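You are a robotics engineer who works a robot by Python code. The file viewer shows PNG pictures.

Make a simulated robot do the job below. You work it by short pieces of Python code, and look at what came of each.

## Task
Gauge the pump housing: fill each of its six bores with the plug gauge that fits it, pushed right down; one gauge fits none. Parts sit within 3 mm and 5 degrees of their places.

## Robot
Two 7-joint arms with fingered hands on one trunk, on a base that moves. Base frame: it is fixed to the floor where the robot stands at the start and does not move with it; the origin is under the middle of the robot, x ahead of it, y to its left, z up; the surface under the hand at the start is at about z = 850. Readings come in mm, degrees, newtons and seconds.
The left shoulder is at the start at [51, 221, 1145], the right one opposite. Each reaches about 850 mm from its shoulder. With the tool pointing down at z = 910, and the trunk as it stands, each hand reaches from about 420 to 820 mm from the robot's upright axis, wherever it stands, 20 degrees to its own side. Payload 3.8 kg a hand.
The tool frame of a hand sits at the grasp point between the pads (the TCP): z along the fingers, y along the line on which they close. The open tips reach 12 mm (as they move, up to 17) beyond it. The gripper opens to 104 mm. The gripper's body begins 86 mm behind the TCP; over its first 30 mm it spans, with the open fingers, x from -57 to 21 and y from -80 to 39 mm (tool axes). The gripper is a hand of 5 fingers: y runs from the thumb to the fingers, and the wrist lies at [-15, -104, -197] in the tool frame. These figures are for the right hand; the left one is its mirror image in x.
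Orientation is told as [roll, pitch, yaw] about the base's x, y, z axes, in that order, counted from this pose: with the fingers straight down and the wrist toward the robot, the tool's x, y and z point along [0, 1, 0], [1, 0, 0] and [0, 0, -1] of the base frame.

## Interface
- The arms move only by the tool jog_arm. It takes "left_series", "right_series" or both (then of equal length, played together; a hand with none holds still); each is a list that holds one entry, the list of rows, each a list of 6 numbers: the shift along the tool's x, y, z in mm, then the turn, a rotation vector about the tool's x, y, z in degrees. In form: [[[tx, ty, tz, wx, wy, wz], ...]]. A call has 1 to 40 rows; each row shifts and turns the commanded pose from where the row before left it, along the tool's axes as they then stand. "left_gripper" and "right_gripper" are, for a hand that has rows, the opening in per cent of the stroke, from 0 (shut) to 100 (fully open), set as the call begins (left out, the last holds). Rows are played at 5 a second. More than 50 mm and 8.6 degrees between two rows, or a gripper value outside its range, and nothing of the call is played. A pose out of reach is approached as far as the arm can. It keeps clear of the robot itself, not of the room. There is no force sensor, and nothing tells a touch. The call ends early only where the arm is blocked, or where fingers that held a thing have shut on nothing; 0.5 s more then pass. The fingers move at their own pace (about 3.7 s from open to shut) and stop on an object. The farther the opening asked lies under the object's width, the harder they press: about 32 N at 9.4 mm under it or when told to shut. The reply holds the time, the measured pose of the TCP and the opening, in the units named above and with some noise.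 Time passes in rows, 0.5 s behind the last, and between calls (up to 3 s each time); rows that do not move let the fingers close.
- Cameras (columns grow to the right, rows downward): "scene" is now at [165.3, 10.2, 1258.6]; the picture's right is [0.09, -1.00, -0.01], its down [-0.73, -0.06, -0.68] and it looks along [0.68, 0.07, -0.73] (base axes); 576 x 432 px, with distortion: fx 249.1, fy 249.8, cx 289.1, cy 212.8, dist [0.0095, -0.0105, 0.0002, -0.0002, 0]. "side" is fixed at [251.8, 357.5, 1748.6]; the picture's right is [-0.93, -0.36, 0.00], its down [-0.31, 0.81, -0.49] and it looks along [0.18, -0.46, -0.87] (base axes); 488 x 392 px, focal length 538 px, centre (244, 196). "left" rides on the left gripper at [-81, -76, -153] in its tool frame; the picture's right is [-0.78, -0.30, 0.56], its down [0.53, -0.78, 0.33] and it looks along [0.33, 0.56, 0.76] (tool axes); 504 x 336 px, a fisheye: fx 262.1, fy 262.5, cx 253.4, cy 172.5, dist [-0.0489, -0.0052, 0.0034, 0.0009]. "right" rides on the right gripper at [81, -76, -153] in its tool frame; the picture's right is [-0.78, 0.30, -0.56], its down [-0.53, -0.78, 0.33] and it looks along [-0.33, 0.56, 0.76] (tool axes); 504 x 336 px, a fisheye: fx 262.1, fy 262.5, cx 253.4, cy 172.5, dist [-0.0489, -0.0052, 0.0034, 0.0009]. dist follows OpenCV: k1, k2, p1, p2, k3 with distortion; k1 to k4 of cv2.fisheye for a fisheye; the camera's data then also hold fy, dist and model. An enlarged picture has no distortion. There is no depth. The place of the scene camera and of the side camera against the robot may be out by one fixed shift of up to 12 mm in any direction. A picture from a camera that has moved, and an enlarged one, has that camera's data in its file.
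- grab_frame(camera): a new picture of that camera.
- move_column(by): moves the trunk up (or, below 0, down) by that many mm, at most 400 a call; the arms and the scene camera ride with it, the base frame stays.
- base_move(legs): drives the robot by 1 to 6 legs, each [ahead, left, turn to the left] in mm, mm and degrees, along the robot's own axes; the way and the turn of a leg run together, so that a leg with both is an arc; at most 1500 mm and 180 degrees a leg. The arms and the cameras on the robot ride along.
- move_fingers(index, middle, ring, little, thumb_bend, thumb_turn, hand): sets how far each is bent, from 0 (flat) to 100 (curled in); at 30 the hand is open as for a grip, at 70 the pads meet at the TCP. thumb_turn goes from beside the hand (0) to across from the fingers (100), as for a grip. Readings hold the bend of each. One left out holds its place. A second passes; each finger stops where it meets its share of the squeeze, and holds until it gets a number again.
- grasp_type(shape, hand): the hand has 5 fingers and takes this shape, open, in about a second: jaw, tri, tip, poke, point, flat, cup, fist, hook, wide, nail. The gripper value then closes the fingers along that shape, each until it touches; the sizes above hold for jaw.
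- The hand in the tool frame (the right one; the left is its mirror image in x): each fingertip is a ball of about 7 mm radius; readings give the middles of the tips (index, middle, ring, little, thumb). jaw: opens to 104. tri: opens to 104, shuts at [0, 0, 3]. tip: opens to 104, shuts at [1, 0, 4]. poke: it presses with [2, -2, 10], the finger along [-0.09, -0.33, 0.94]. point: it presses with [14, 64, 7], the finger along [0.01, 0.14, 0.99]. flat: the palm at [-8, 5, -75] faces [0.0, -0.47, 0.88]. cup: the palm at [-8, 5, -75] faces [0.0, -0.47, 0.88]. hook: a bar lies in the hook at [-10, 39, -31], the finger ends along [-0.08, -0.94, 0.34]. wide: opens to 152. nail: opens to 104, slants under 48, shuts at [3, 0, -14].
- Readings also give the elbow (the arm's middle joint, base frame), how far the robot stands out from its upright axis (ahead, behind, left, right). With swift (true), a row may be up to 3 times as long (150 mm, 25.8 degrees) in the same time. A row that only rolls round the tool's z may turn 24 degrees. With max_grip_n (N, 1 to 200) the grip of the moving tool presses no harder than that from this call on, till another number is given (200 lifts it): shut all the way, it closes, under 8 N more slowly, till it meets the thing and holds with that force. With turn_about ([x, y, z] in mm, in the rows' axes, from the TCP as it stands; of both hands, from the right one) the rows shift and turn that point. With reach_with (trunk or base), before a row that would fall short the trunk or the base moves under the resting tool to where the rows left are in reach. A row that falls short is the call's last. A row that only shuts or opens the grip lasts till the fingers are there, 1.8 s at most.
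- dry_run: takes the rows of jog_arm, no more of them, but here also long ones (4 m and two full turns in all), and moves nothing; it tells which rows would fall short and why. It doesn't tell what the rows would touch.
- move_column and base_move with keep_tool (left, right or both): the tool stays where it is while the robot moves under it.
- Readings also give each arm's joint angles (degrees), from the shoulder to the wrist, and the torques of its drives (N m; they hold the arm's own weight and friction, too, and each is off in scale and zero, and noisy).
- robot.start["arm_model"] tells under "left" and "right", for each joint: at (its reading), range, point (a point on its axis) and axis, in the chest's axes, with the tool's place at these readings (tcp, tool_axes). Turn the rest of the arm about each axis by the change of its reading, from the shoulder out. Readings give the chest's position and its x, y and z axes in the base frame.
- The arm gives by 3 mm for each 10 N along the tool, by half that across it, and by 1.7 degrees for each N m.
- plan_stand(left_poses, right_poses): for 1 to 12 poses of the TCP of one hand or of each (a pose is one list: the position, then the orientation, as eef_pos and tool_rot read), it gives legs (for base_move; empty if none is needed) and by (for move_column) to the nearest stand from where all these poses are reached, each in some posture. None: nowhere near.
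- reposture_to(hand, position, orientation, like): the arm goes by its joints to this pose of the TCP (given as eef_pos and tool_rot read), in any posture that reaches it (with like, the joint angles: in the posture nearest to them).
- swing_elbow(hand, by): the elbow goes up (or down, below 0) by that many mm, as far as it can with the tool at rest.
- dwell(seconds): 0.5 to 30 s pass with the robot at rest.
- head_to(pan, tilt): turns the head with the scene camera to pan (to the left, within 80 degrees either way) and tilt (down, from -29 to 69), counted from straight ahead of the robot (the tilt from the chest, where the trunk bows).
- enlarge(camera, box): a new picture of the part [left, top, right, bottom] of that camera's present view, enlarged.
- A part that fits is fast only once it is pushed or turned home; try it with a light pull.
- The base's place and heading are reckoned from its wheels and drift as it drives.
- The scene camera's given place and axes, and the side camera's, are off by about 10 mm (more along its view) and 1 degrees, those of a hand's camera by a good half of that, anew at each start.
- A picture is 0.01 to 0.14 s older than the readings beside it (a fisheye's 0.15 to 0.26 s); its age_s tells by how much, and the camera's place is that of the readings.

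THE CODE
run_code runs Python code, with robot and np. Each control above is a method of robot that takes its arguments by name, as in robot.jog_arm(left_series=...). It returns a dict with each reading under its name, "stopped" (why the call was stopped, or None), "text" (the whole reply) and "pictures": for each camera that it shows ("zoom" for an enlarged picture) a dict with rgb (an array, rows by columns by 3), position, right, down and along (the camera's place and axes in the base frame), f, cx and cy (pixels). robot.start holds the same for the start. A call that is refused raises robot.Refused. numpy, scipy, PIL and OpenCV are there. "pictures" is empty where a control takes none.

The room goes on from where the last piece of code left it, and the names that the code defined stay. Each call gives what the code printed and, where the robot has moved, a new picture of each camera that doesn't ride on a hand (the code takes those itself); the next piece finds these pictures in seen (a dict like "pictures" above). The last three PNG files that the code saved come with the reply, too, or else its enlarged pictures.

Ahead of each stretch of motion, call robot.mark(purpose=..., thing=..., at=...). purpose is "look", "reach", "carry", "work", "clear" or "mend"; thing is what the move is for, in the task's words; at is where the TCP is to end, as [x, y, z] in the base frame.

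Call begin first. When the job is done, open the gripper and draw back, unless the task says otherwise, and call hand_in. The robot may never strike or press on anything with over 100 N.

Request:
begin()

```text
The code runs in /workdir/runs/start0.
clock: 0.0
left_eef_pos: [474.2, 283.6, 1093.6]
left_tool_rot: [0.0, 0.0, -0.1]
left_gripper_width: 103.6
left_shape: jaw
left_bend: [30.0, 30.0, 30.0, 30.0, 30.0, 97.0]
left_fingertips: [[-5.8, 58.2, 2.9], [11.7, 58.8, 3.8], [28.0, 59.9, 0.4], [42.6, 57.5, -18.8], [0.4, -59.7, 1.8]]
left_joint angles: [56.4, 50.9, -10.4, 121.0, 57.3, -111.4, 32.3]
left_joint torques: [7.83, 6.34, 5.0, 0.88, -0.4, 0.45, -0.01]
left_elbow: [209.5, 443.8, 1044.3]
right_eef_pos: [467.0, -167.8, 1112.4]
right_tool_rot: [0.0, -0.2, 0.0]
right_gripper_width: 103.7
right_shape: jaw
right_bend: [30.0, 30.0, 30.0, 30.0, 30.0, 97.0]
right_fingertips: [[5.4, 58.4, 3.0], [-11.0, 59.2, 4.4], [-28.2, 59.1, -0.3], [-42.9, 57.4, -19.7], [0.0, -59.5, 2.2]]
right_joint angles: [86.9, 50.6, -46.5, 121.8, -113.5, 106.5, -123.7]
right_joint torques: [11.31, 0.97, 6.98, 0.85, -0.52, -0.38, 0.12]
right_elbow: [254.2, -434.9, 1122.1]
trunk travel left (down, up): [-223.0, 233.0]
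robot x, y, heading: [2.5, 1.6, 0.2]
stands out: [549.0, 322.0, 524.0, 510.0]
chest position: [12.4, 0.6, 1149.7]
chest axes: [[0.9897, 0.0, -0.1432], [0.0, 1.0, 0.0], [0.1432, 0.0, 0.9897]]
head pan, tilt: [5.4, 38.7]
at 0 s; pictures: scene, side
```

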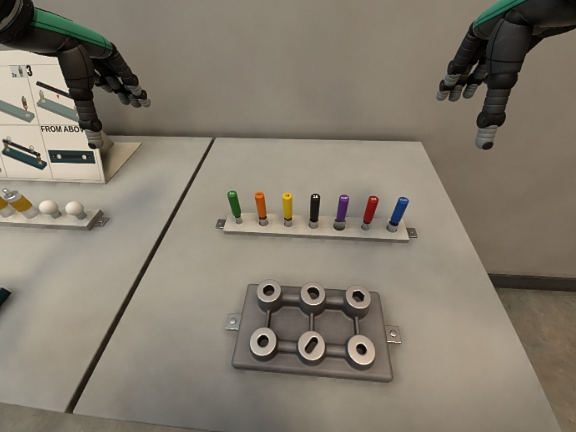

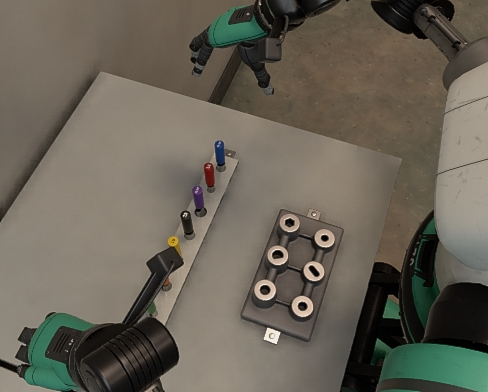

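```python
from PIL import Image
import json
print(robot.start.keys())
for k,v in robot.start['pictures'].items():
    print(k,{a:(b if a!='rgb' else b.shape) for a,b in v.items()})
print(robot.start['arm_model'])
z1=robot.enlarge(camera='scene',box=[220,270,410,390])
z2=robot.enlarge(camera='scene',box=[210,175,425,255])
z3=robot.enlarge(camera='side',box=[230,200,360,350])
for z in (z1,z2,z3):
    print({a:(b if a!='rgb' else b.shape) for a,b in z['pictures']['zoom'].items()})
print(z1['text'])
```

```text
dict_keys(['stopped', 'text', 'clock', 'left_eef_pos', 'left_tool_rot', 'left_gripper_width', 'left_shape', 'left_bend', 'left_fingertips', 'left_joint angles', 'left_joint torques', 'left_elbow', 'right_eef_pos', 'right_tool_rot', 'right_gripper_width', 'right_shape', 'right_bend', 'right_fingertips', 'right_joint angles', 'right_joint torques', 'right_elbow', 'trunk travel left (down, up)', 'robot x, y, heading', 'stands out', 'chest position', 'chest axes', 'head pan, tilt', 'pictures', 'arm_model'])
scene {'position': array([ 165.3,   10.2, 1258.6]), 'right': array([ 0.0939, -0.9955, -0.0136]), 'down': array([-0.7283, -0.0594, -0.6827]), 'along': array([ 0.6788,  0.074 , -0.7305]), 'f': 249.1, 'cx': 289.1, 'cy': 212.8, 'fy': 249.8, 'dist': array([ 0.0095, -0.0105,  0.0002, -0.0002,  0.    ]), 'model': 'radial', 'age_s': 0.017, 'rgb': (432, 576, 3)}
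right {'position': array([ 389.2,  -88.4, 1265.1]), 'right': array([ 0.2979, -0.7747,  0.5578]), 'down': array([-0.7773, -0.536 , -0.3292]), 'along': array([ 0.554 , -0.3355, -0.7619]), 'f': 262.1, 'cx': 253.4, 'cy': 172.5, 'fy': 262.5, 'dist': array([-0.0489, -0.0052,  0.0034,  0.0009]), 'model': 'fisheye', 'age_s': 0.217, 'rgb': (336, 504, 3)}
left {'position': array([ 395.4,  203.6, 1247.5]), 'right': array([-0.2962, -0.7762, -0.5566]), 'down': array([-0.778 ,  0.5341, -0.331 ]), 'along': array([ 0.5541,  0.3349, -0.7621]), 'f': 262.1, 'cx': 253.4, 'cy': 172.5, 'fy': 262.5, 'dist': array([-0.0489, -0.0052,  0.0034,  0.0009]), 'model': 'fisheye', 'age_s': 0.203, 'rgb': (336, 504, 3)}
side {'position': array([ 251.8,  357.5, 1748.6]), 'right': array([-0.933, -0.36 ,  0.   ]), 'down': array([-0.3134,  0.8122, -0.492 ]), 'along': array([ 0.1771, -0.4591, -0.8706]), 'f': 538.5, 'cx': 244.0, 'cy': 196.0, 'age_s': 0.075, 'rgb': (392, 488, 3)}
{'left': {'at': [56.4, 50.87, -10.41, 121.01, 57.3, -111.4, 32.31], 'range': [[-66.0, 170.0], [-23.0, 147.0], [-147.0, 147.0], [2.0, 144.0], [-164.0, 164.0], [-115.0, 115.0], [-172.0, 172.0]], 'point': [[39.7, 152.0, 0.2], [39.7, 221.1, 0.2], [85.7, 289.0, -30.3], [212.7, 444.2, -79.7], [267.2, 410.0, 8.3], [333.1, 299.0, 190.2], [372.1, 299.0, 151.5]], 'axis': [[0.0, -1.0, 0.0], [0.5531, 0.0, 0.8331], [-0.5257, -0.7758, 0.349], [0.5357, -0.6206, -0.5726], [-0.2956, 0.4974, -0.8156], [-0.3762, -0.8454, -0.3792], [-0.7098, -0.0002, 0.7044]], 'slides': [False, False, False, False, False, False, False], 'tcp': [464.7, 284.1, 9.9], 'tool_axes': [[-0.0004, 1.0, -0.0002], [0.9897, 0.0004, 0.1429], [0.1429, -0.0001, -0.9897]]}, 'right': {'at': [86.89, 50.57, -46.46, 121.76, -113.48, 106.47, -123.68], 'range': [[-66.0, 170.0], [-23.0, 147.0], [-147.0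, 147.0], [2.0, 144.0], [-164.0, 164.0], [-115.0, 115.0], [-172.0, 172.0]], 'point': [[39.7, -152.1, 0.2], [39.7, -221.1, 0.2], [95.2, -288.8, -2.8], [242.5, -433.1, 9.6], [285.9, -361.6, 79.6], [324.6, -183.6, 208.3], [363.6, -183.6, 169.6]], 'axis': [[0.0, -1.0, 0.0], [-0.0541, 0.0, -0.9985], [0.6342, -0.7724, -0.0344], [-0.4921, -0.4375, 0.7526], [0.1733, 0.798, 0.5772], [-0.5864, 0.5544, -0.5905], [0.7096, 0.0002, -0.7046]], 'slides': [False, False, False, False, False, False, False], 'tcp': [456.1, -168.6, 28.0], 'tool_axes': [[-0.0002, 1.0, 0.0], [0.9898, 0.0002, 0.1427], [0.1427, 0.0001, -0.9898]]}}
{'position': array([ 165.3,   10.2, 1258.6]), 'right': array([ 0.0939, -0.9955, -0.0136]), 'down': array([-0.7283, -0.0594, -0.6827]), 'along': array([ 0.6788,  0.074 , -0.7305]), 'f': 755.8, 'cx': 209.3, 'cy': -136.5, 'age_s': 0.017, 'rgb': (435, 576, 3)}
{'position': array([ 165.3,   10.2, 1258.6]), 'right': array([ 0.0939, -0.9955, -0.0136]), 'down': array([-0.7283, -0.0594, -0.6827]), 'along': array([ 0.6788,  0.074 , -0.7305]), 'f': 668.0, 'cx': 211.9, 'cy': 211.6, 'age_s': 0.017, 'rgb': (435, 576, 3)}
{'position': array([ 251.8,  357.5, 1748.6]), 'right': array([-0.933, -0.36 ,  0.   ]), 'down': array([-0.3134,  0.8122, -0.492 ]), 'along': array([ 0.1771, -0.4591, -0.8706]), 'f': 1407.3, 'cx': 110.7, 'cy': -10.5, 'age_s': 0.075, 'rgb': (392, 488, 3)}
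3.03 times; it has an f, cx and cy of its own
at 0 s; pictures: 002_zoom.png, 003_zoom.png, 004_zoom.png
```

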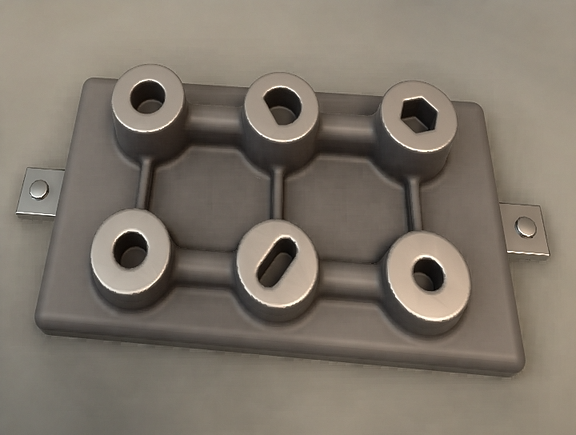

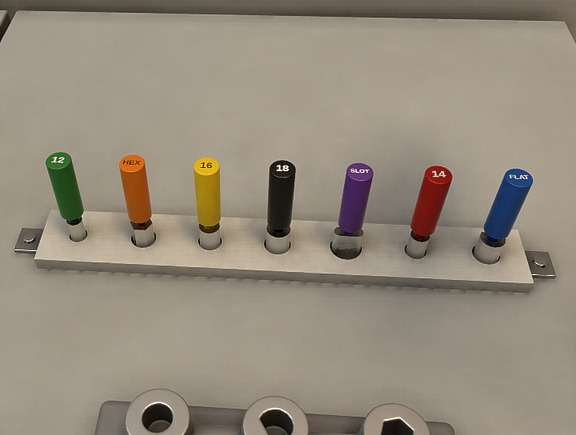

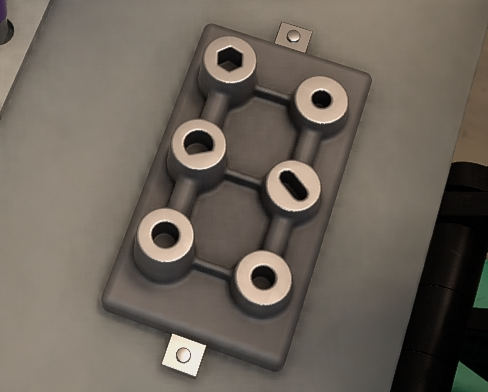

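```python
import cv2, os
from scipy.spatial.transform import Rotation as Rot
def zoom(cam,cx,cy,k=6):
    W,H={'scene':(576,432),'side':(488,392),'left':(504,336),'right':(504,336)}[cam]
    w,h=W/k,H/k
    l=min(max(0,cx-w/2),W-w); t=min(max(0,cy-h/2),H-h)
    r=robot.enlarge(camera=cam,box=[int(round(l)),int(round(t)),int(round(l+w)),int(round(t+h))])
    return r['pictures']['zoom']
def save(name,img):
    if isinstance(img,dict): img=img['rgb']
    Image.fromarray(np.asarray(img).astype(np.uint8)).save(name)
def mosaic(ps,nc):
    ims=[p['rgb'] if isinstance(p,dict) else p for p in ps]
    h=max(i.shape[0] for i in ims); w=max(i.shape[1] for i in ims)
    nr=(len(ims)+nc-1)//nc
    M=np.zeros((nr*h,nc*w,3),np.uint8)
    for k,i in enumerate(ims):
        M[(k//nc)*h:(k//nc)*h+i.shape[0],(k%nc)*w:(k%nc)*w+i.shape[1]]=i
    return M
bs={'A':(269,291),'F':(313,294),'H':(358,297),'B':(263,341),'S':(311,346),'C':(361,350)}
bd={'A':(264,290),'F':(278,255),'H':(289,223),'B':(302,306),'S':(313,272),'C':(324,238)}
ZS={k:zoom('scene',*v) for k,v in bs.items()}
ZD={k:zoom('side',*v) for k,v in bd.items()}
save('a.png',mosaic(list(ZS.values()),3)); save('b.png',mosaic(list(ZD.values()),3))
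save('c.png',mosaic([robot.start['pictures']['left'],robot.start['pictures']['right']],2))
print(os.listdir('.'))
```

```text
['now.json', '.link', '.new', 'a.png', '.mark', 'c.png', '.shown', 'printed.txt', 'pics', 'b.png']
at 0 s; pictures: a.png, b.png, c.png
```

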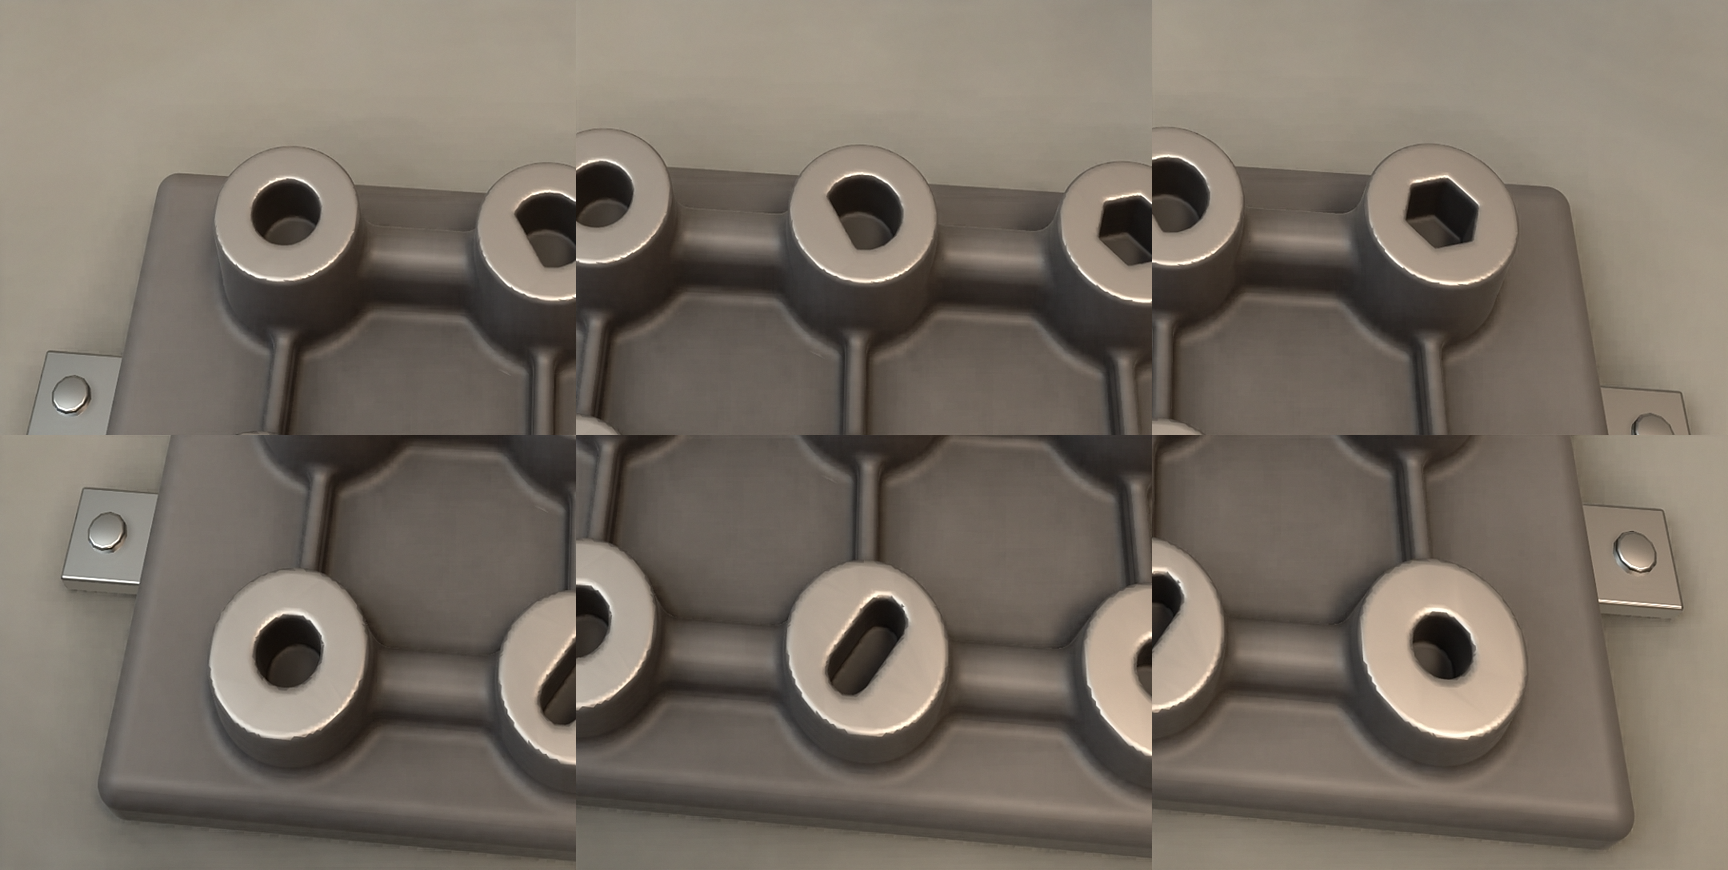

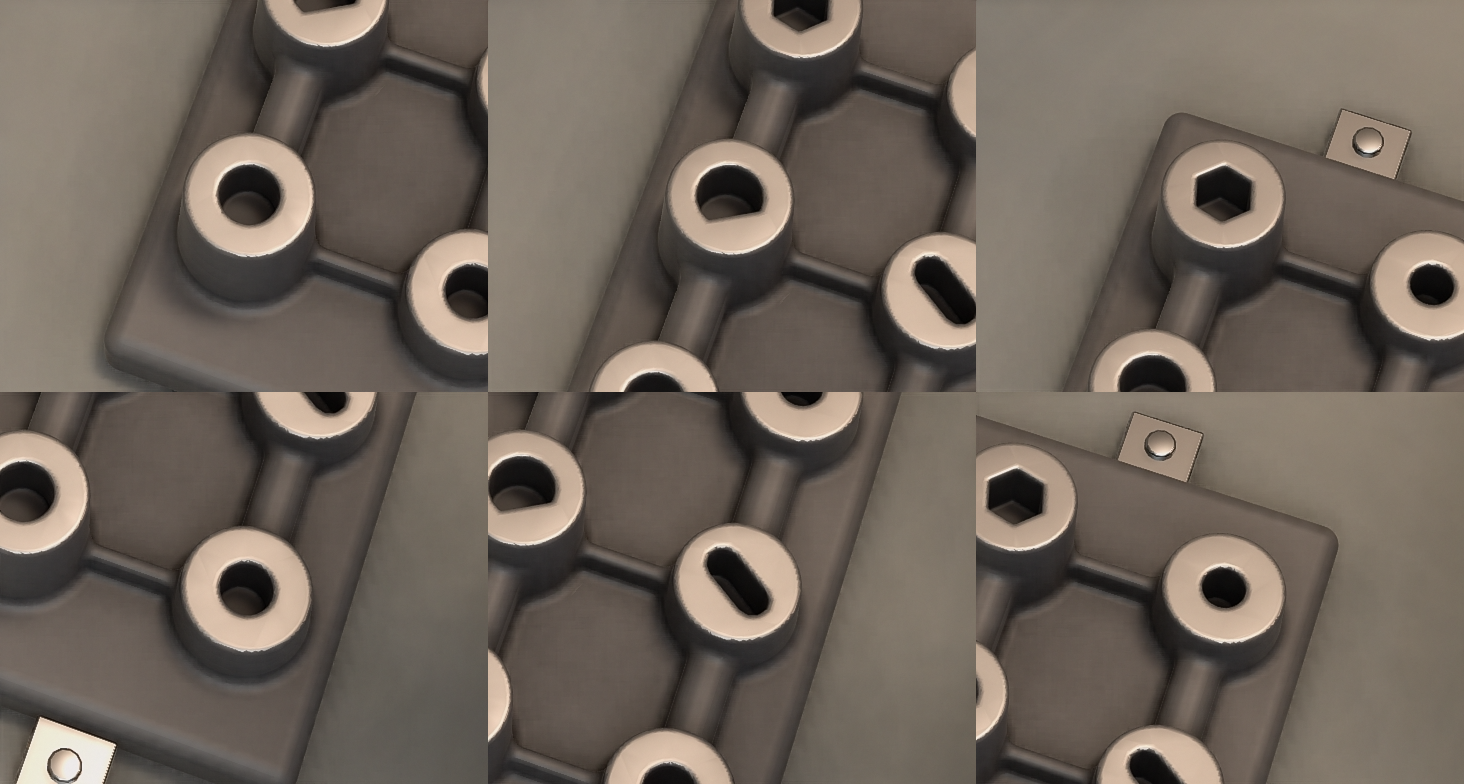

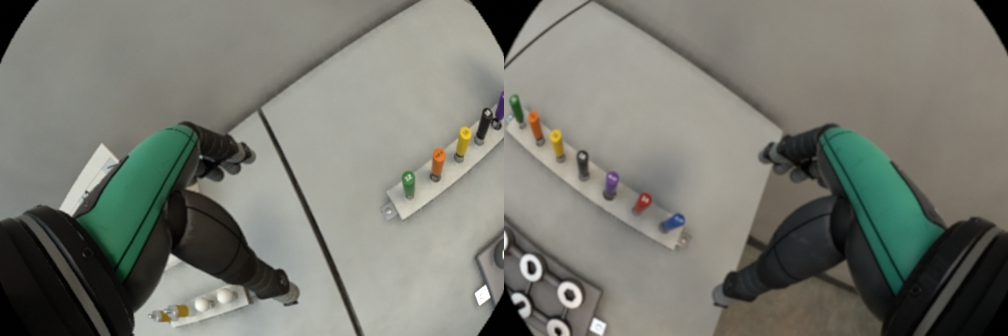

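```python
gs={'12':(236,207),'HEX':(262,208),'16':(288,209),'18':(314,210),'SLOT':(342,212),'14':(369,213),'FLAT':(398,214)}
GS={k:zoom('scene',*v) for k,v in gs.items()}
gd={'16':(176,252),'18':(188,224),'SLOT':(199,200),'14':(210,178),'FLAT':(220,156)}
GD={k:zoom('side',*v) for k,v in gd.items()}
def up(p,k=2,box=None):
    im=p['rgb'] if isinstance(p,dict) else p
    if box: im=im[box[1]:box[3],box[0]:box[2]]
    return cv2.resize(im,None,fx=k,fy=k,interpolation=cv2.INTER_CUBIC)
save('a.png',mosaic([up(GS[k],3,(208,80,368,360)) for k in gs],4))
save('b.png',mosaic([up(GD[k],3,(164,70,324,330)) for k in gd],3))
R1=zoom('right',45,135,3);R2=zoom('right',135,200,3);L1=zoom('left',440,165,3); R3=zoom('right',50,290,3)
save('c.png',mosaic([R1,R2,L1,R3],2))
```

```text
at 0 s; pictures: a.png, b.png, c.png
```

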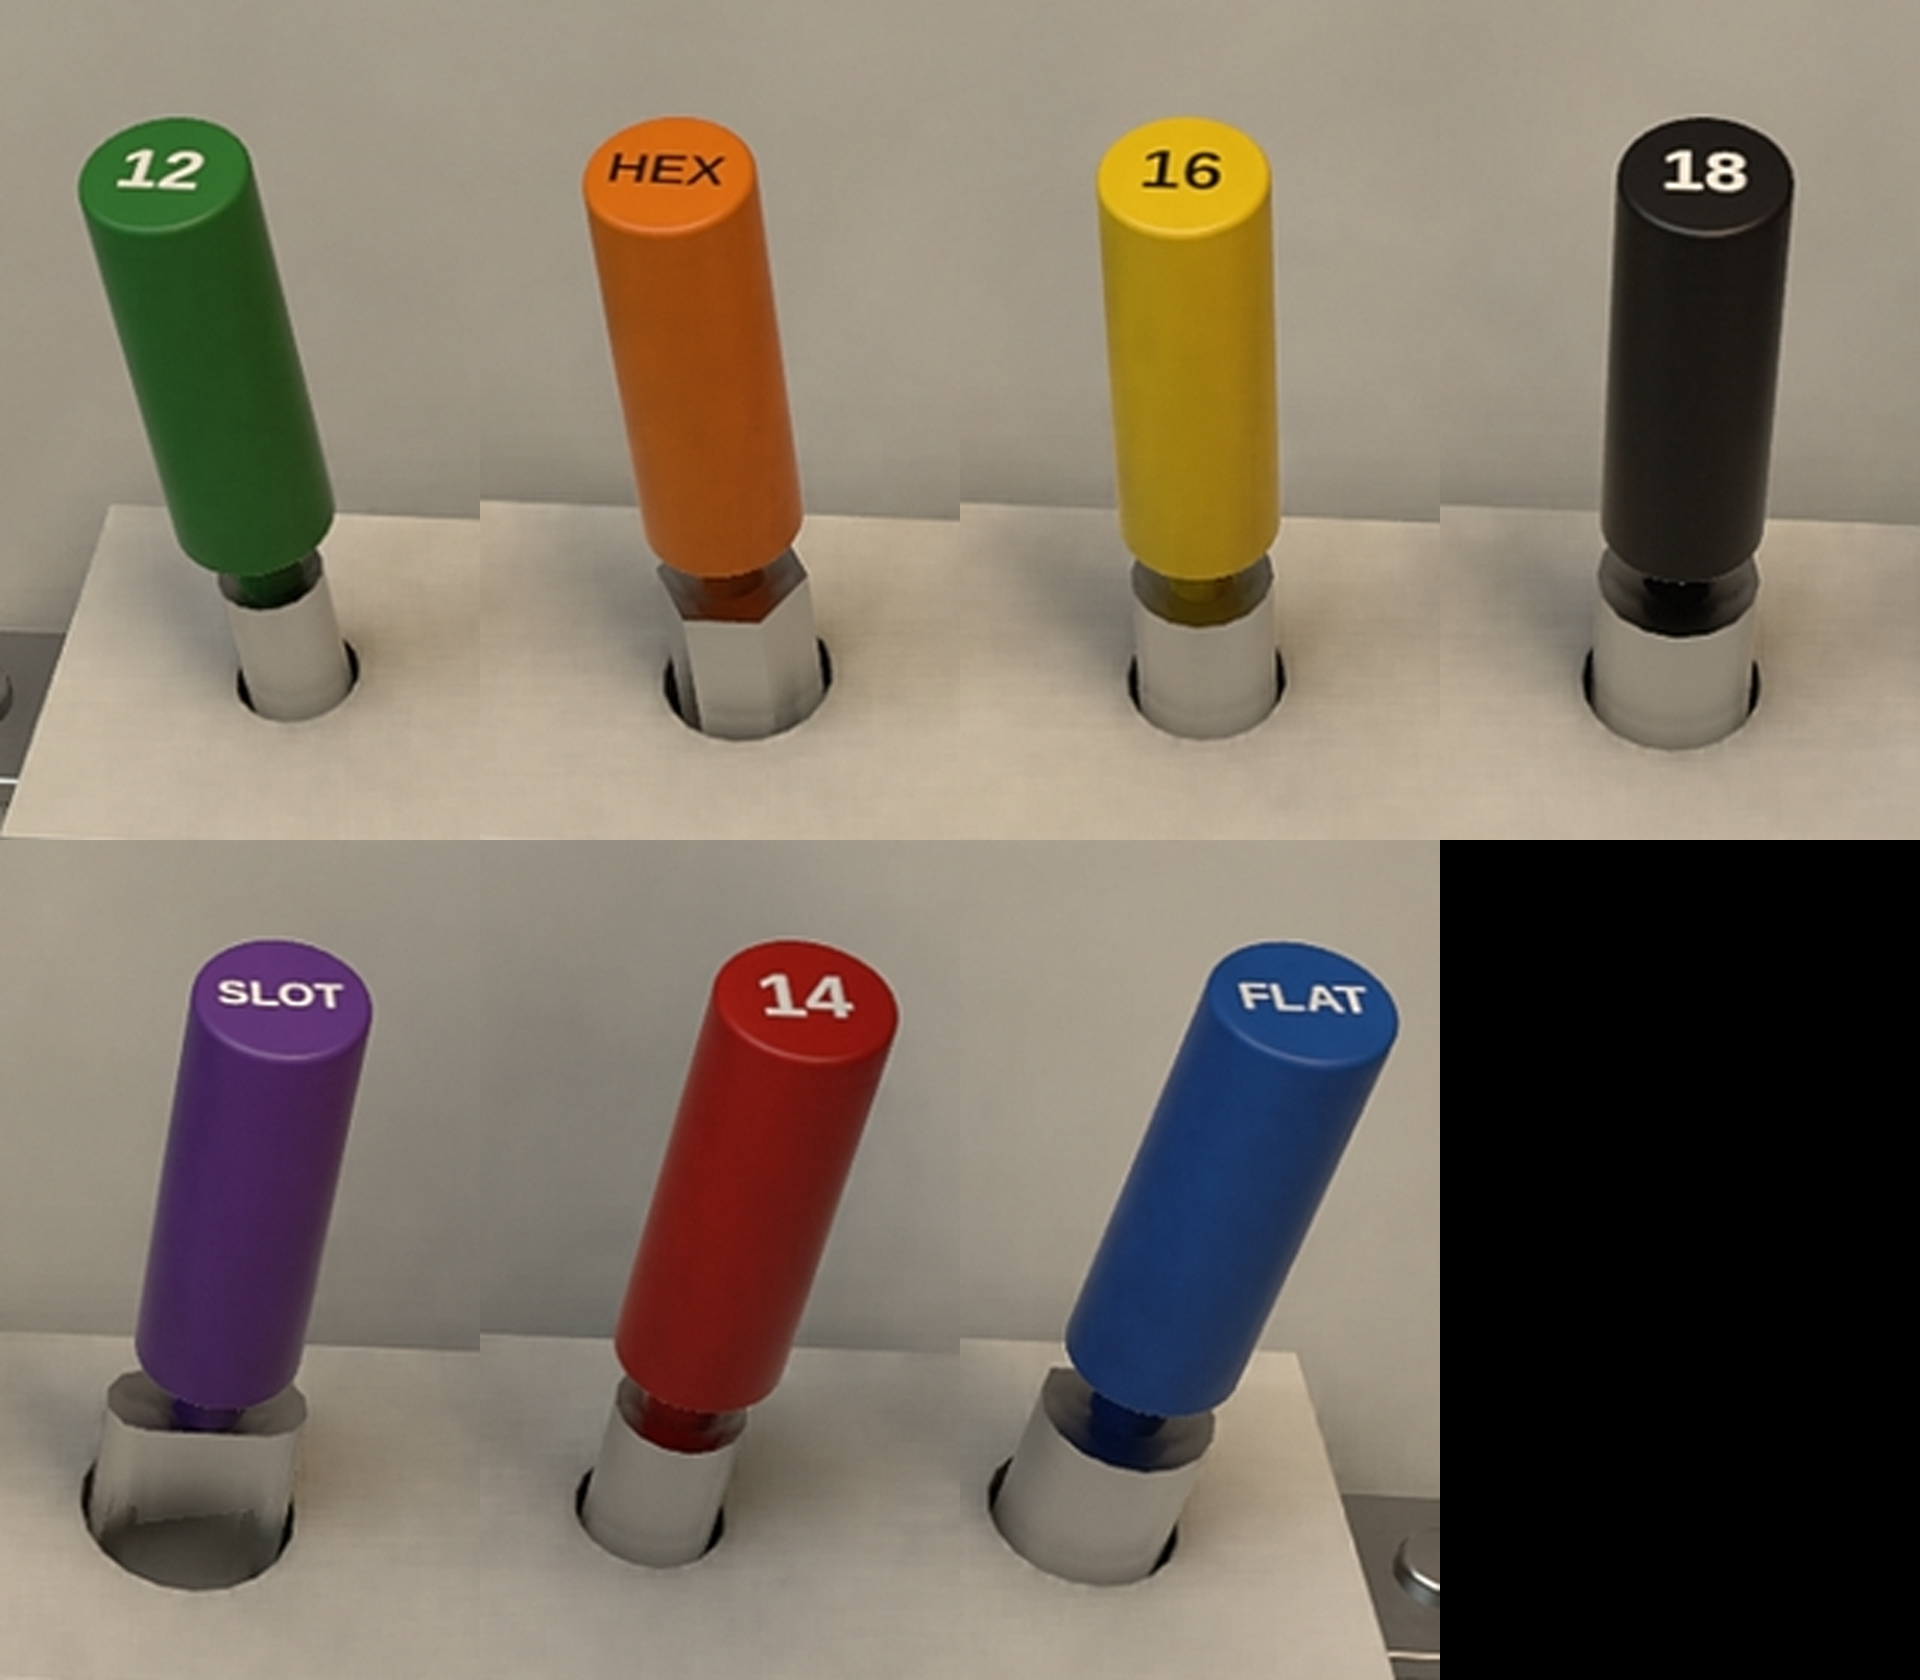

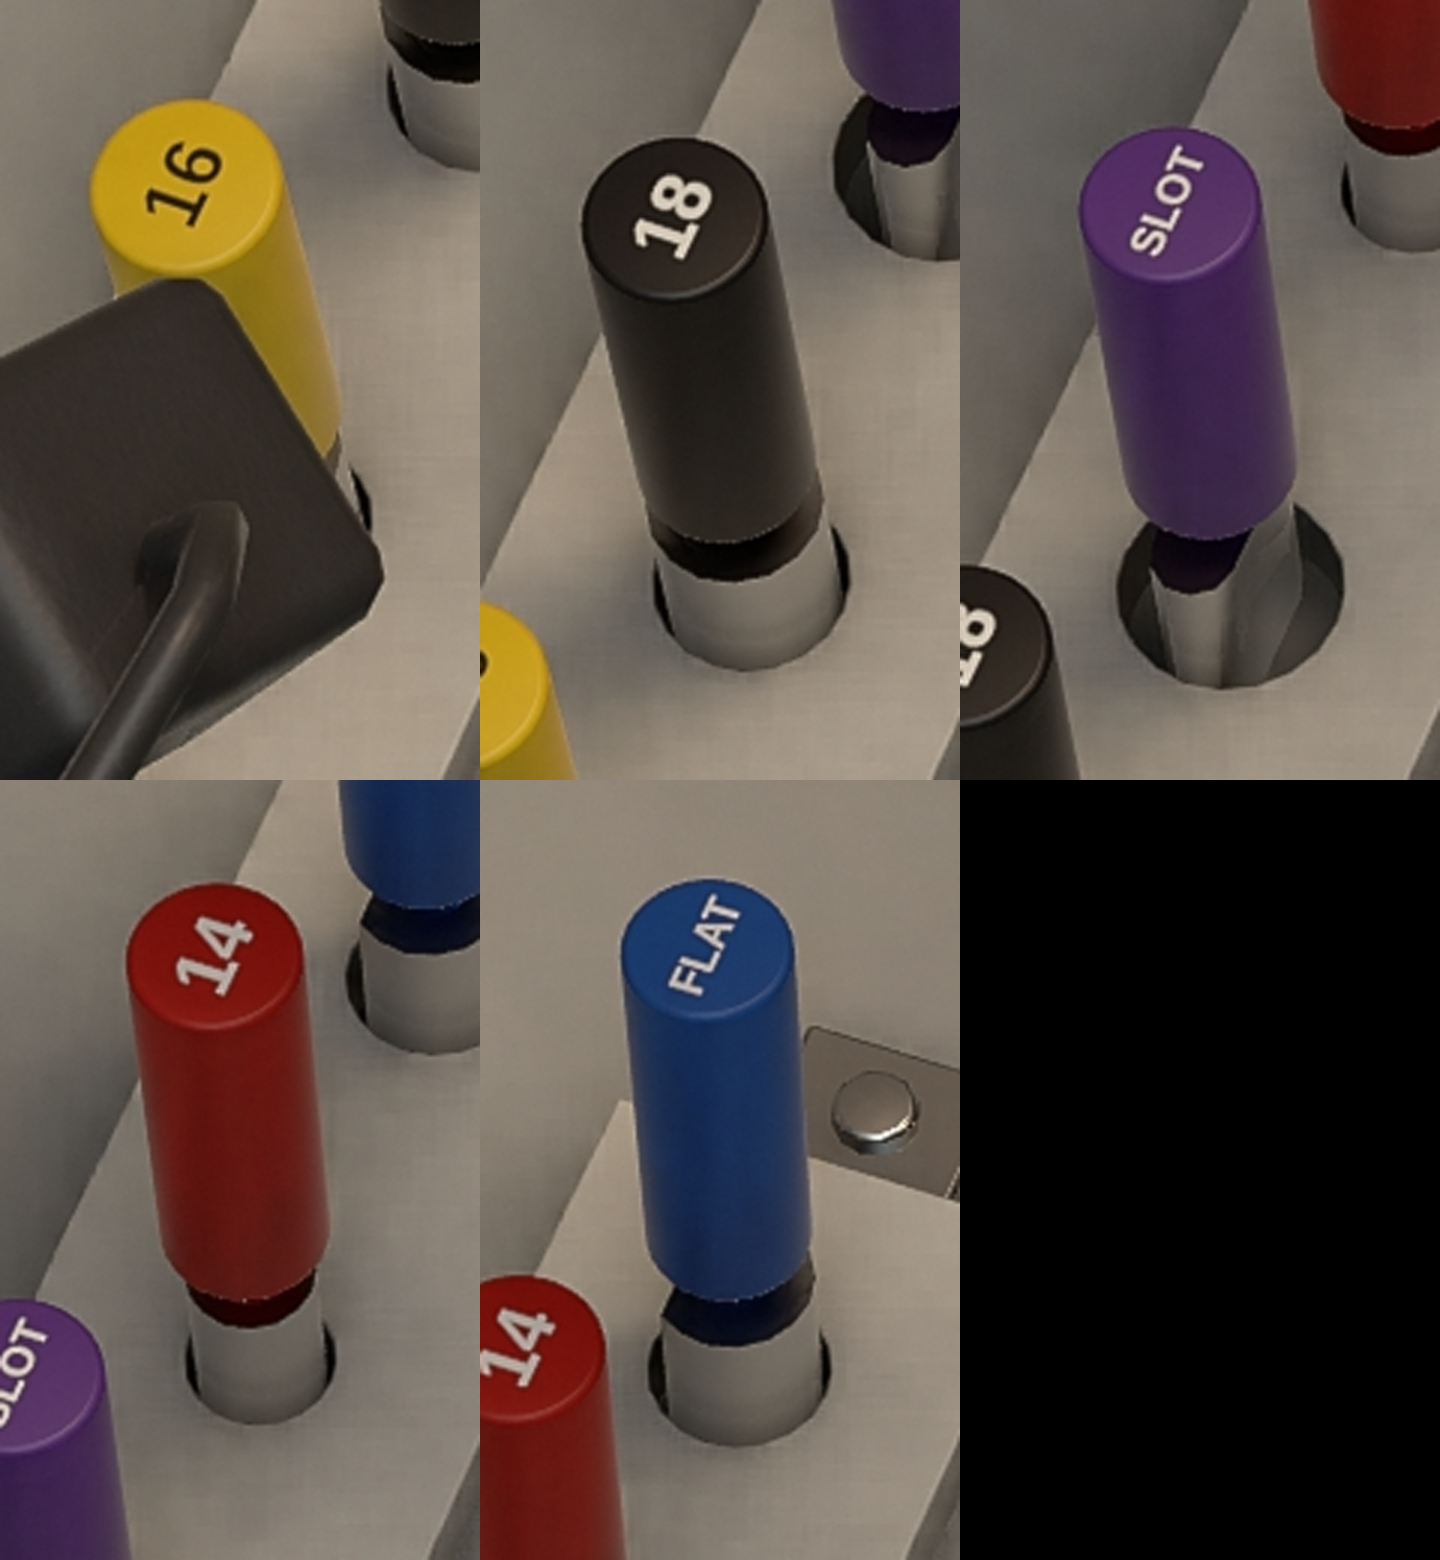

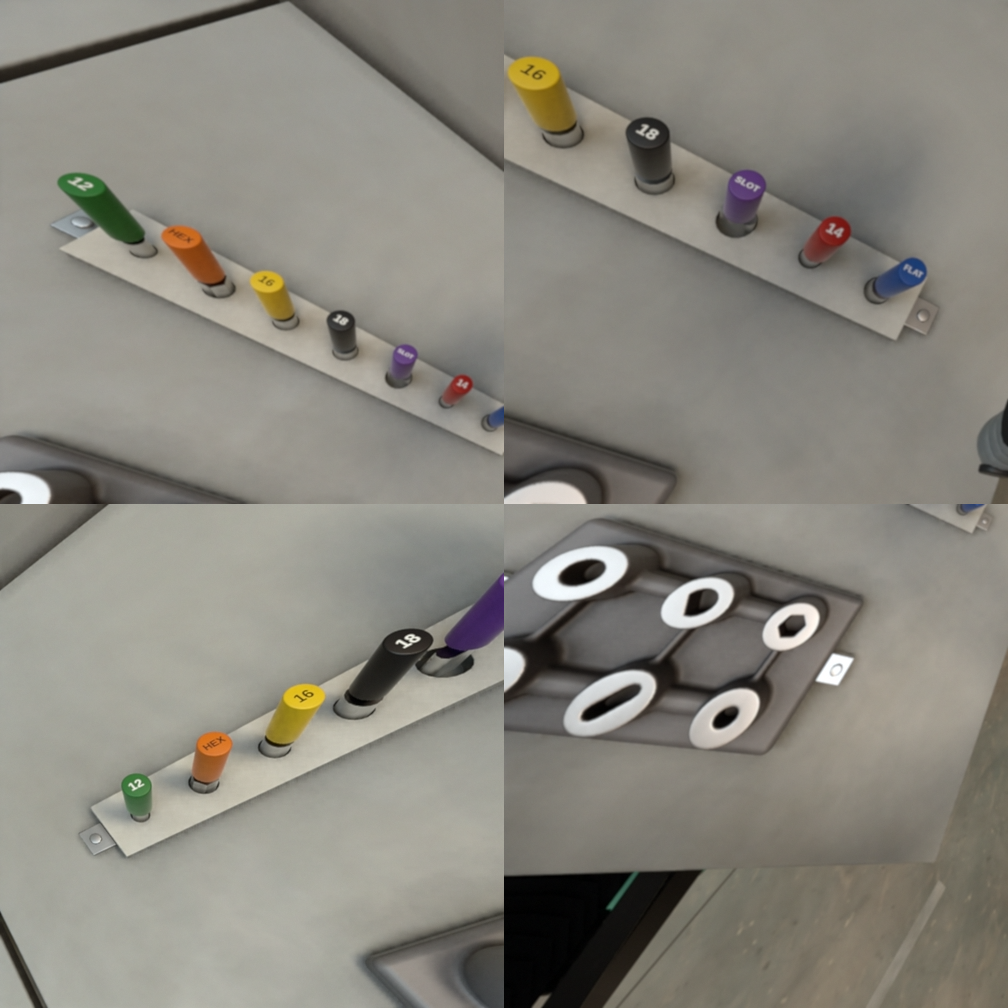

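```python
from scipy.optimize import least_squares
from scipy.ndimage import map_coordinates, gaussian_filter
CORR={c:np.zeros(6) for c in ('scene','side','left','right')}
def camRT(p,corr=None):
    R=np.array([p['right'],p['down'],p['along']]).T
    U,_,Vt=np.linalg.svd(R); R=U@Vt
    t=np.array(p['position'],float)
    c=(corr or CORR)[p['cam']]
    return R@Rot.from_rotvec(np.radians(c[3:])).as_matrix(), t+R@c[:3]
def proj(p,X,corr=None):
    R,t=camRT(p,corr); Y=(np.asarray(X,float)-t)@R
    x=Y[...,0]/Y[...,2]; y=Y[...,1]/Y[...,2]
    if p.get('model')=='fisheye':
        r=np.hypot(x,y); th=np.arctan(r); k=p['dist']; td=th*(1+k[0]*th**2+k[1]*th**4+k[2]*th**6+k[3]*th**8); s=td/np.maximum(r,1e-9); x=x*s;y=y*s
    elif p.get('model')=='radial':
        k=p['dist']; r2=x*x+y*y; s=1+k[0]*r2+k[1]*r2**2+k[4]*r2**3
        x,y=x*s+2*k[2]*x*y+k[3]*(r2+2*x*x), y*s+k[2]*(r2+2*y*y)+2*k[3]*x*y
    return np.stack([p['f']*x+p['cx'],p.get('fy',p['f'])*y+p['cy']],-1)
def ray(p,uv,corr=None):
    R,t=camRT(p,corr); uv=np.asarray(uv,float)
    assert p.get('model') is None
    d=np.stack([(uv[...,0]-p['cx'])/p['f'],(uv[...,1]-p['cy'])/p['f'],np.ones(uv.shape[:-1])],-1)@R.T
    return t,d/np.linalg.norm(d,axis=-1,keepdims=True)
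def onz(p,uv,z,corr=None):
    t,d=ray(p,uv,corr); return t+d*((z-t[2])/d[...,2])[...,None]
def tri(obs,corr=None):
    A=np.zeros((3,3));b=np.zeros(3);L=[]
    for p,uv in obs:
        t,d=ray(p,uv,corr);M=np.eye(3)-np.outer(d,d);A+=M;b+=M@t;L.append((M,t))
    X=np.linalg.solve(A,b);return X,[round(float(np.linalg.norm(M@(X-t))),2) for M,t in L]
_z=zoom
def zoom(cam,cx,cy,k=6):
    p=dict(_z(cam,cx,cy,k));p['cam']=cam;return p
for D,c in ((ZS,'scene'),(GS,'scene'),(ZD,'side'),(GD,'side')):
    for k in D: D[k]=dict(D[k],cam=c)
R1=dict(R1,cam='right');R2=dict(R2,cam='right');R3=dict(R3,cam='right');L1=dict(L1,cam='left')
P0={k:dict(v,cam=k) for k,v in robot.start['pictures'].items()}
us={'A':(286,212),'F':(287,212),'H':(290,212),'B':(288,218),'S':(291,212),'C':(291,211)}
ud={'A':(249,195),'F':(241,196),'H':(247,194),'B':(246,196),'S':(249,190),'C':(248,196)}
np.set_printoptions(precision=2,suppress=True,linewidth=160)
for k in us: print(k,*tri([(ZS[k],us[k]),(ZD[k],ud[k])]))
gts={'12':(165,174),'HEX':(190,174),'16':(224,175),'18':(265,175),'SLOT':(282,159),'14':(326,160),'FLAT':(342,162)}
gtd={'16':(187,186),'18':(195,217),'SLOT':(210,203),'14':(215,175),'FLAT':(228,169)}
gts={k:(208+v[0]/3,80+v[1]/3) for k,v in gts.items()}; gtd={k:(164+v[0]/3,70+v[1]/3) for k,v in gtd.items()}
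for k in gtd: print(k,*tri([(GS[k],gts[k]),(GD[k],gtd[k])]))
gr={'16':(29,72),'18':(143,133),'SLOT':(243,184),'14':(331,230),'FLAT':(409,271)}
for k in gr: print(k,*tri([(GS[k],gts[k]),(R2,gr[k])]),*tri([(GD[k],gtd[k]),(R2,gr[k])]))
```

```text
A [330.24  63.26 905.48] [2.92, 2.92]
F [331.11  -2.55 906.21] [3.0, 3.0]
H [331.47 -67.83 907.96] [3.5, 3.5]
B [264.57  61.95 888.34] [2.45, 2.45]
S [265.42  -4.07 888.15] [2.76, 2.76]
C [266.14 -69.85 890.06] [3.22, 3.22]
16 [495.01  51.97 945.66] [3.45, 3.45]
18 [495.24   0.67 946.88] [3.52, 3.52]
SLOT [495.45 -50.56 947.78] [3.74, 3.74]
14 [ 495.36 -101.47  949.23] [3.97, 3.97]
FLAT [ 495.07 -151.78  950.91] [4.15, 4.15]
16 [483.14  47.69 959.84] [0.09, 0.09] [490.6   54.89 944.2 ] [2.57, 2.57]
18 [482.79  -1.89 961.28] [0.36, 0.36] [491.22   3.05 943.45] [2.98, 2.98]
SLOT [483.39 -50.87 962.09] [0.17, 0.17] [492.15 -48.33 943.45] [2.75, 2.75]
14 [483.29 -99.62 963.6 ] [0.61, 0.61] [492.81 -99.86 943.29] [2.77, 2.77]
FLAT [ 483.1  -147.77  965.02] [1.12, 1.12] [ 493.4  -151.24  943.07] [2.82, 2.82]
at 0 s; pictures: none, as the robot has not moved
```

```python
def ortho(p,C,half=22,res=0.1,corr=None):
    n=int(2*half/res)+1; g=np.linspace(half,-half,n)
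    X=np.stack(np.broadcast_arrays(C[0]+g[:,None],C[1]+g[None,:],C[2]+0*g[:,None]),-1)
    uv=proj(p,X,corr).astype(np.float32)
    return cv2.remap(p['rgb'],uv[...,0],uv[...,1],cv2.INTER_CUBIC)
zb={'A':905,'F':905,'H':905,'B':888,'S':888,'C':888}
ims=[ortho(ZS[k],onz(ZS[k],us[k],zb[k]),20,0.125) for k in us]+[ortho(ZD[k],onz(ZD[k],ud[k],zb[k]),20,0.125) for k in us]
save('a.png',mosaic(ims,6))
# hand camera enlargements from the start pose, kept for calibration
HR0={k:zoom('right',*proj(P0['right'],X),5) for k,X in {'12':(485,148,930),'HEX':(485,98,930),'16':(485,48,930),'18':(485,-2,930),'SLOT':(485,-51,930),'14':(485,-100,930),'FLAT':(485,-148,930),'A':(328,63,905),'F':(328,-2,905),'H':(328,-67,905),'S':(263,-3,888),'C':(263,-68,888)}.items()}
HL0={k:zoom('left',*proj(P0['left'],X),5) for k,X in {'12':(485,148,930),'HEX':(485,98,930),'16':(485,48,930),'18':(485,-2,930),'tab':(298,125,855)}.items()}
save('b.png',mosaic(list(HR0.values()),4)); save('c.png',mosaic(list(HL0.values()),3))
```

```text
at 0 s; pictures: a.png, c.png
```

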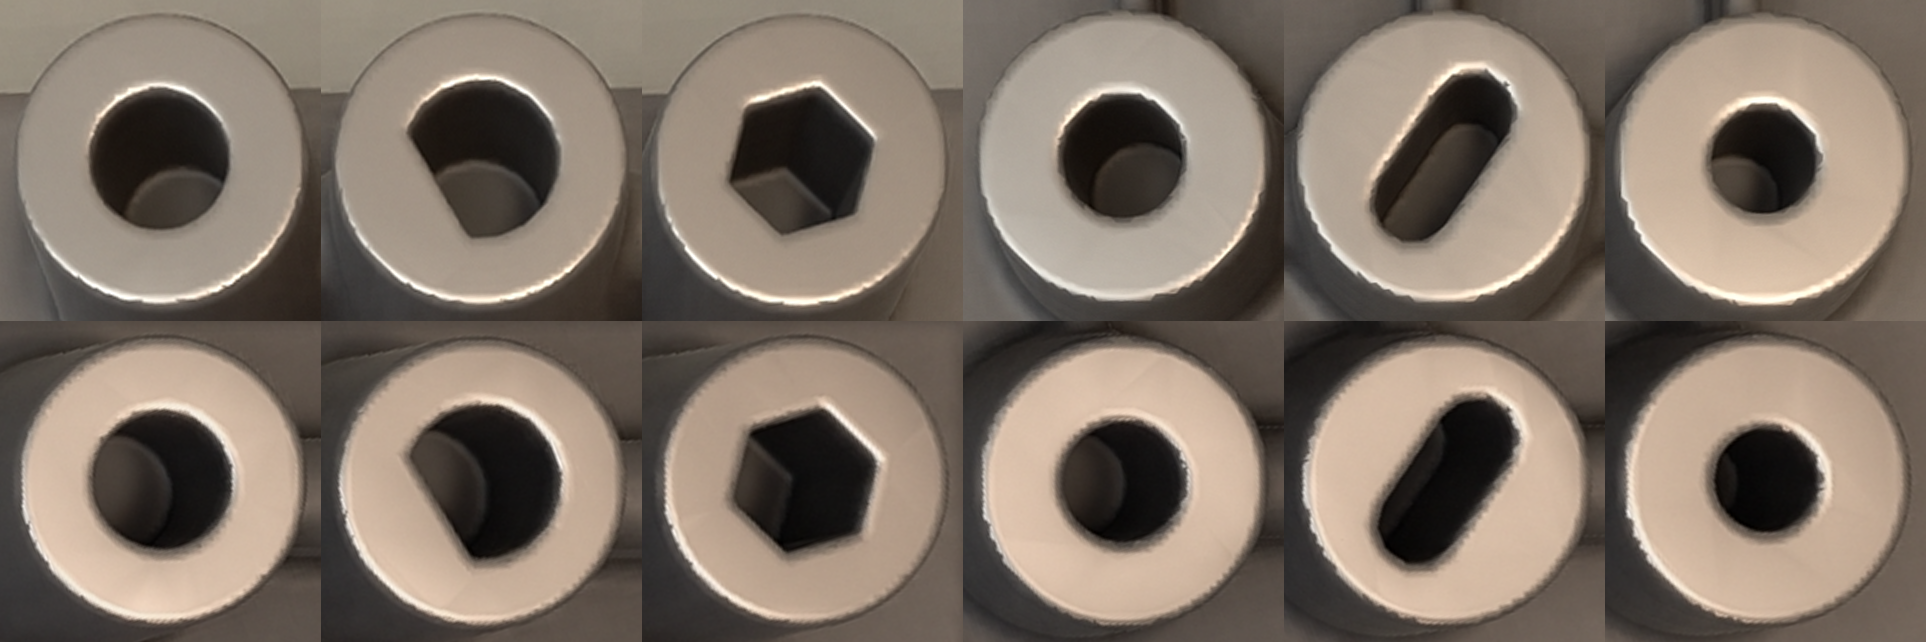

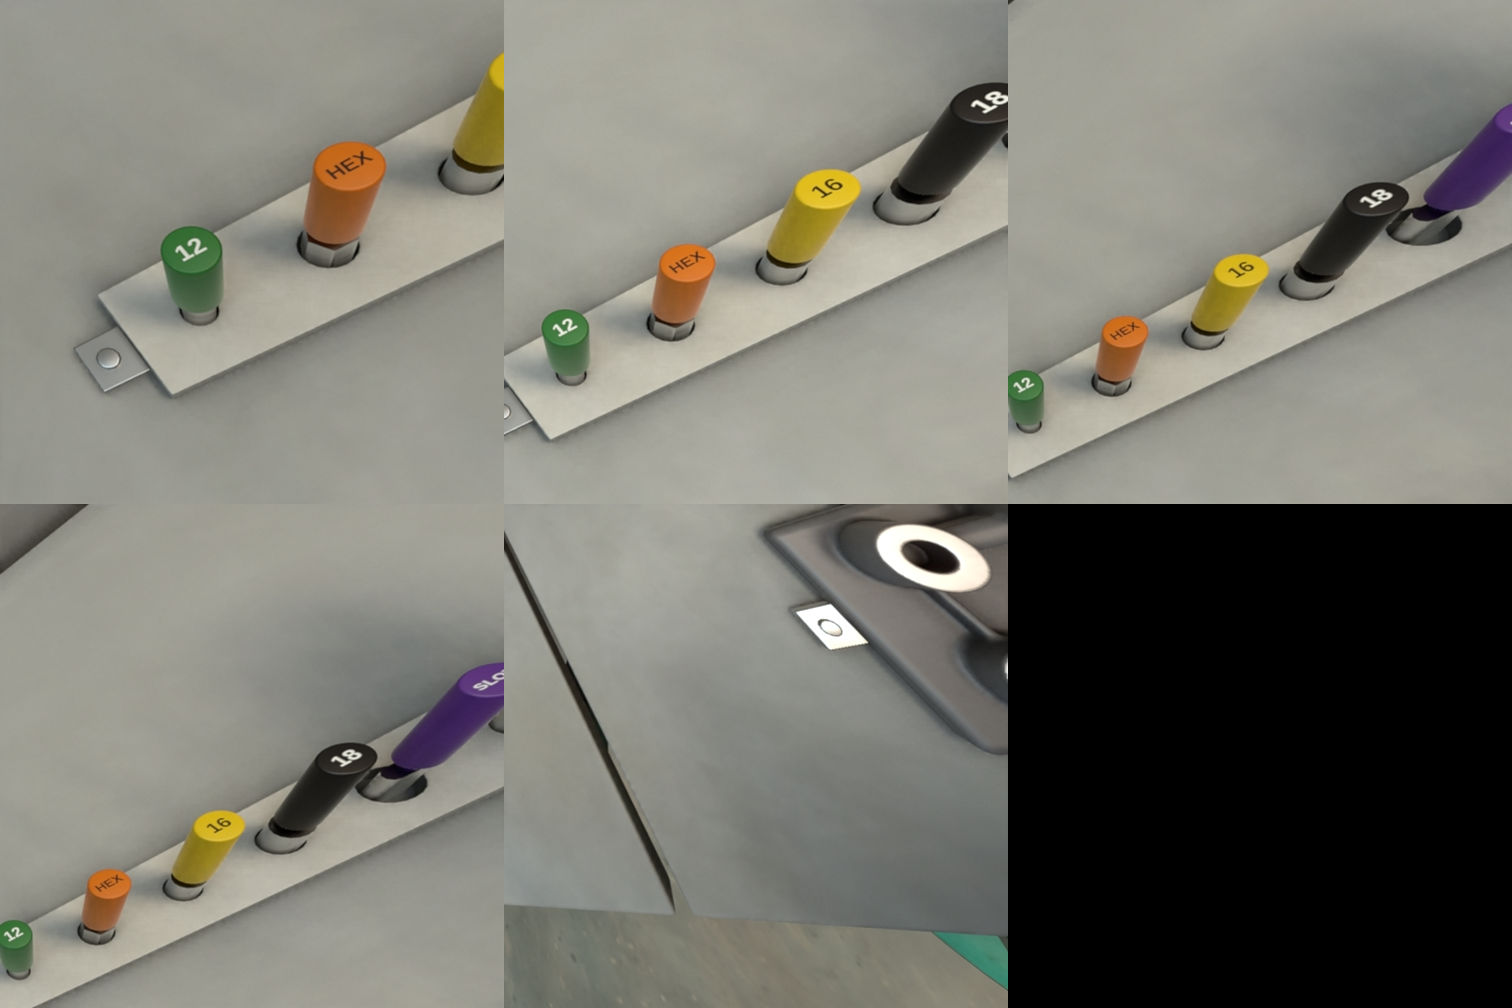

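```python
def samp(p,uv,s=0.7):
    key='_g%.1f'%s
    if key not in p: p[key]=np.stack([gaussian_filter(p['rgb'][...,c].astype(float),s) for c in range(3)],-1)
    im=p[key]
    return np.stack([map_coordinates(im[...,c],[uv[...,1],uv[...,0]],order=1,mode='nearest') for c in range(3)],-1)
def edges(p,uv,nrm,w=5,sign=0,s=0.7):
    ts=np.arange(-w,w+.01,0.25)
    V=samp(p,uv[:,None,:]+nrm[:,None,:]*(ts[None,:,None]+.5),s)-samp(p,uv[:,None,:]+nrm[:,None,:]*(ts[None,:,None]-.5),s)
    G=np.linalg.norm(V,axis=-1) if sign==0 else sign*V.sum(-1)/1.73
    i=G.argmax(1); g=G.max(1)
    Wt=np.clip(G-0.6*g[:,None],0,None)*(np.abs(ts[None]-ts[i][:,None])<1.6)
    t=(Wt*ts).sum(1)/np.maximum(Wt.sum(1),1e-9)
    e=uv+nrm*t[:,None]
    H,W=p['rgb'].shape[:2]
    g=g*((e[:,0]>2)&(e[:,0]<W-3)&(e[:,1]>2)&(e[:,1]<H-3))
    return e,g
def circ(C,r,a): return np.asarray(C,float)+r*np.stack([np.cos(a),np.sin(a),0*a],-1)
def fitcirc(p,C,r,w=6,sign=0,a=None,gmin=4,it=3,fixr=False):
    C=np.array(C,float)
    if a is None: a=np.linspace(0,2*np.pi,120,endpoint=False)
    for j in range(it):
        uv=proj(p,circ(C,r,a)); tg=proj(p,circ(C,r,a+1e-3))-uv; n=np.stack([tg[:,1],-tg[:,0]],-1); n/=np.linalg.norm(n,axis=1,keepdims=True)
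        n*=np.sign(((uv-proj(p,C))*n).sum(1))[:,None]
        e,g=edges(p,uv,n,w if j==0 else max(2,w/2),sign); e=e[g>gmin]
        X=onz(p,e,C[2])[:,:2]
        s=least_squares(lambda q:np.linalg.norm(X-q[:2],axis=1)-(r if fixr else q[2]),[C[0],C[1],r],loss='cauchy',f_scale=0.15)
        C[:2]=s.x[:2]; r=r if fixr else s.x[2]
    return C,r,np.median(np.abs(s.fun)),e
for nm,Z,U in (('scene',ZS,us),('side',ZD,ud)):
    for k in U:
        C0=onz(Z[k],U[k],zb[k]); C,r,e,_=fitcirc(Z[k],C0,18,5,-1)
        s=f'{nm} {k} outer {C} d={2*r:.2f} {e:.2f}'
        if k in 'ABC':
            C,r,e,_=fitcirc(Z[k],C0,{'A':8.8,'B':7.8,'C':6.8}[k],5,1); s+=f' inner {C} d={2*r:.2f} {e:.2f}'
        print(s)
ims=[ortho(GS[k],onz(GS[k],(208+v[0]/3,80+v[1]/3),885),18,0.125) for k,v in {'12':(270,570),'HEX':(253,572),'16':(243,572),'18':(238,575),'SLOT':(207,565),'14':(200,568),'FLAT':(168,572)}.items()]
ims+=[ortho(GD[k],onz(GD[k],(164+v[0]/3,70+v[1]/3),885),18,0.125) for k,v in {'18':(257,500),'SLOT':(268,505),'14':(251,490),'FLAT':(255,495)}.items()]
save('a.png',mosaic(ims,4))
save('b.png',cv2.resize(mosaic(list(HR0.values()),4),None,fx=.75,fy=.75,interpolation=cv2.INTER_AREA))
```

```text
scene A outer [333.    61.79 905.  ] d=35.64 0.08 inner [333.22  61.85 905.  ] d=17.61 0.03
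scene F outer [334.15  -4.48 905.  ] d=35.78 0.07
scene H outer [335.21 -71.15 905.  ] d=35.92 0.08
scene B outer [267.37  61.01 888.  ] d=35.92 0.10 inner [267.48  61.05 888.  ] d=15.74 0.10
scene S outer [268.29  -5.43 888.  ] d=36.08 0.10
scene C outer [269.26 -72.28 888.  ] d=36.12 0.11 inner [269.34 -72.39 888.  ] d=13.71 0.09
side A outer [327.88  65.09 905.  ] d=34.90 0.09 inner [328.23  65.02 905.  ] d=17.61 0.07
side F outer [328.85  -0.45 905.  ] d=34.91 0.09
side H outer [329.72 -66.04 905.  ] d=34.89 0.07
side B outer [262.17  63.41 888.  ] d=34.72 0.12 inner [262.08  63.44 888.  ] d=16.45 0.11
side S outer [263.12  -2.31 888.  ] d=34.75 0.11
side C outer [264.   -68.03 888.  ] d=34.85 0.11 inner [264.23 -68.45 888.  ] d=13.28 0.07
at 0 s; pictures: a.png, b.png
```

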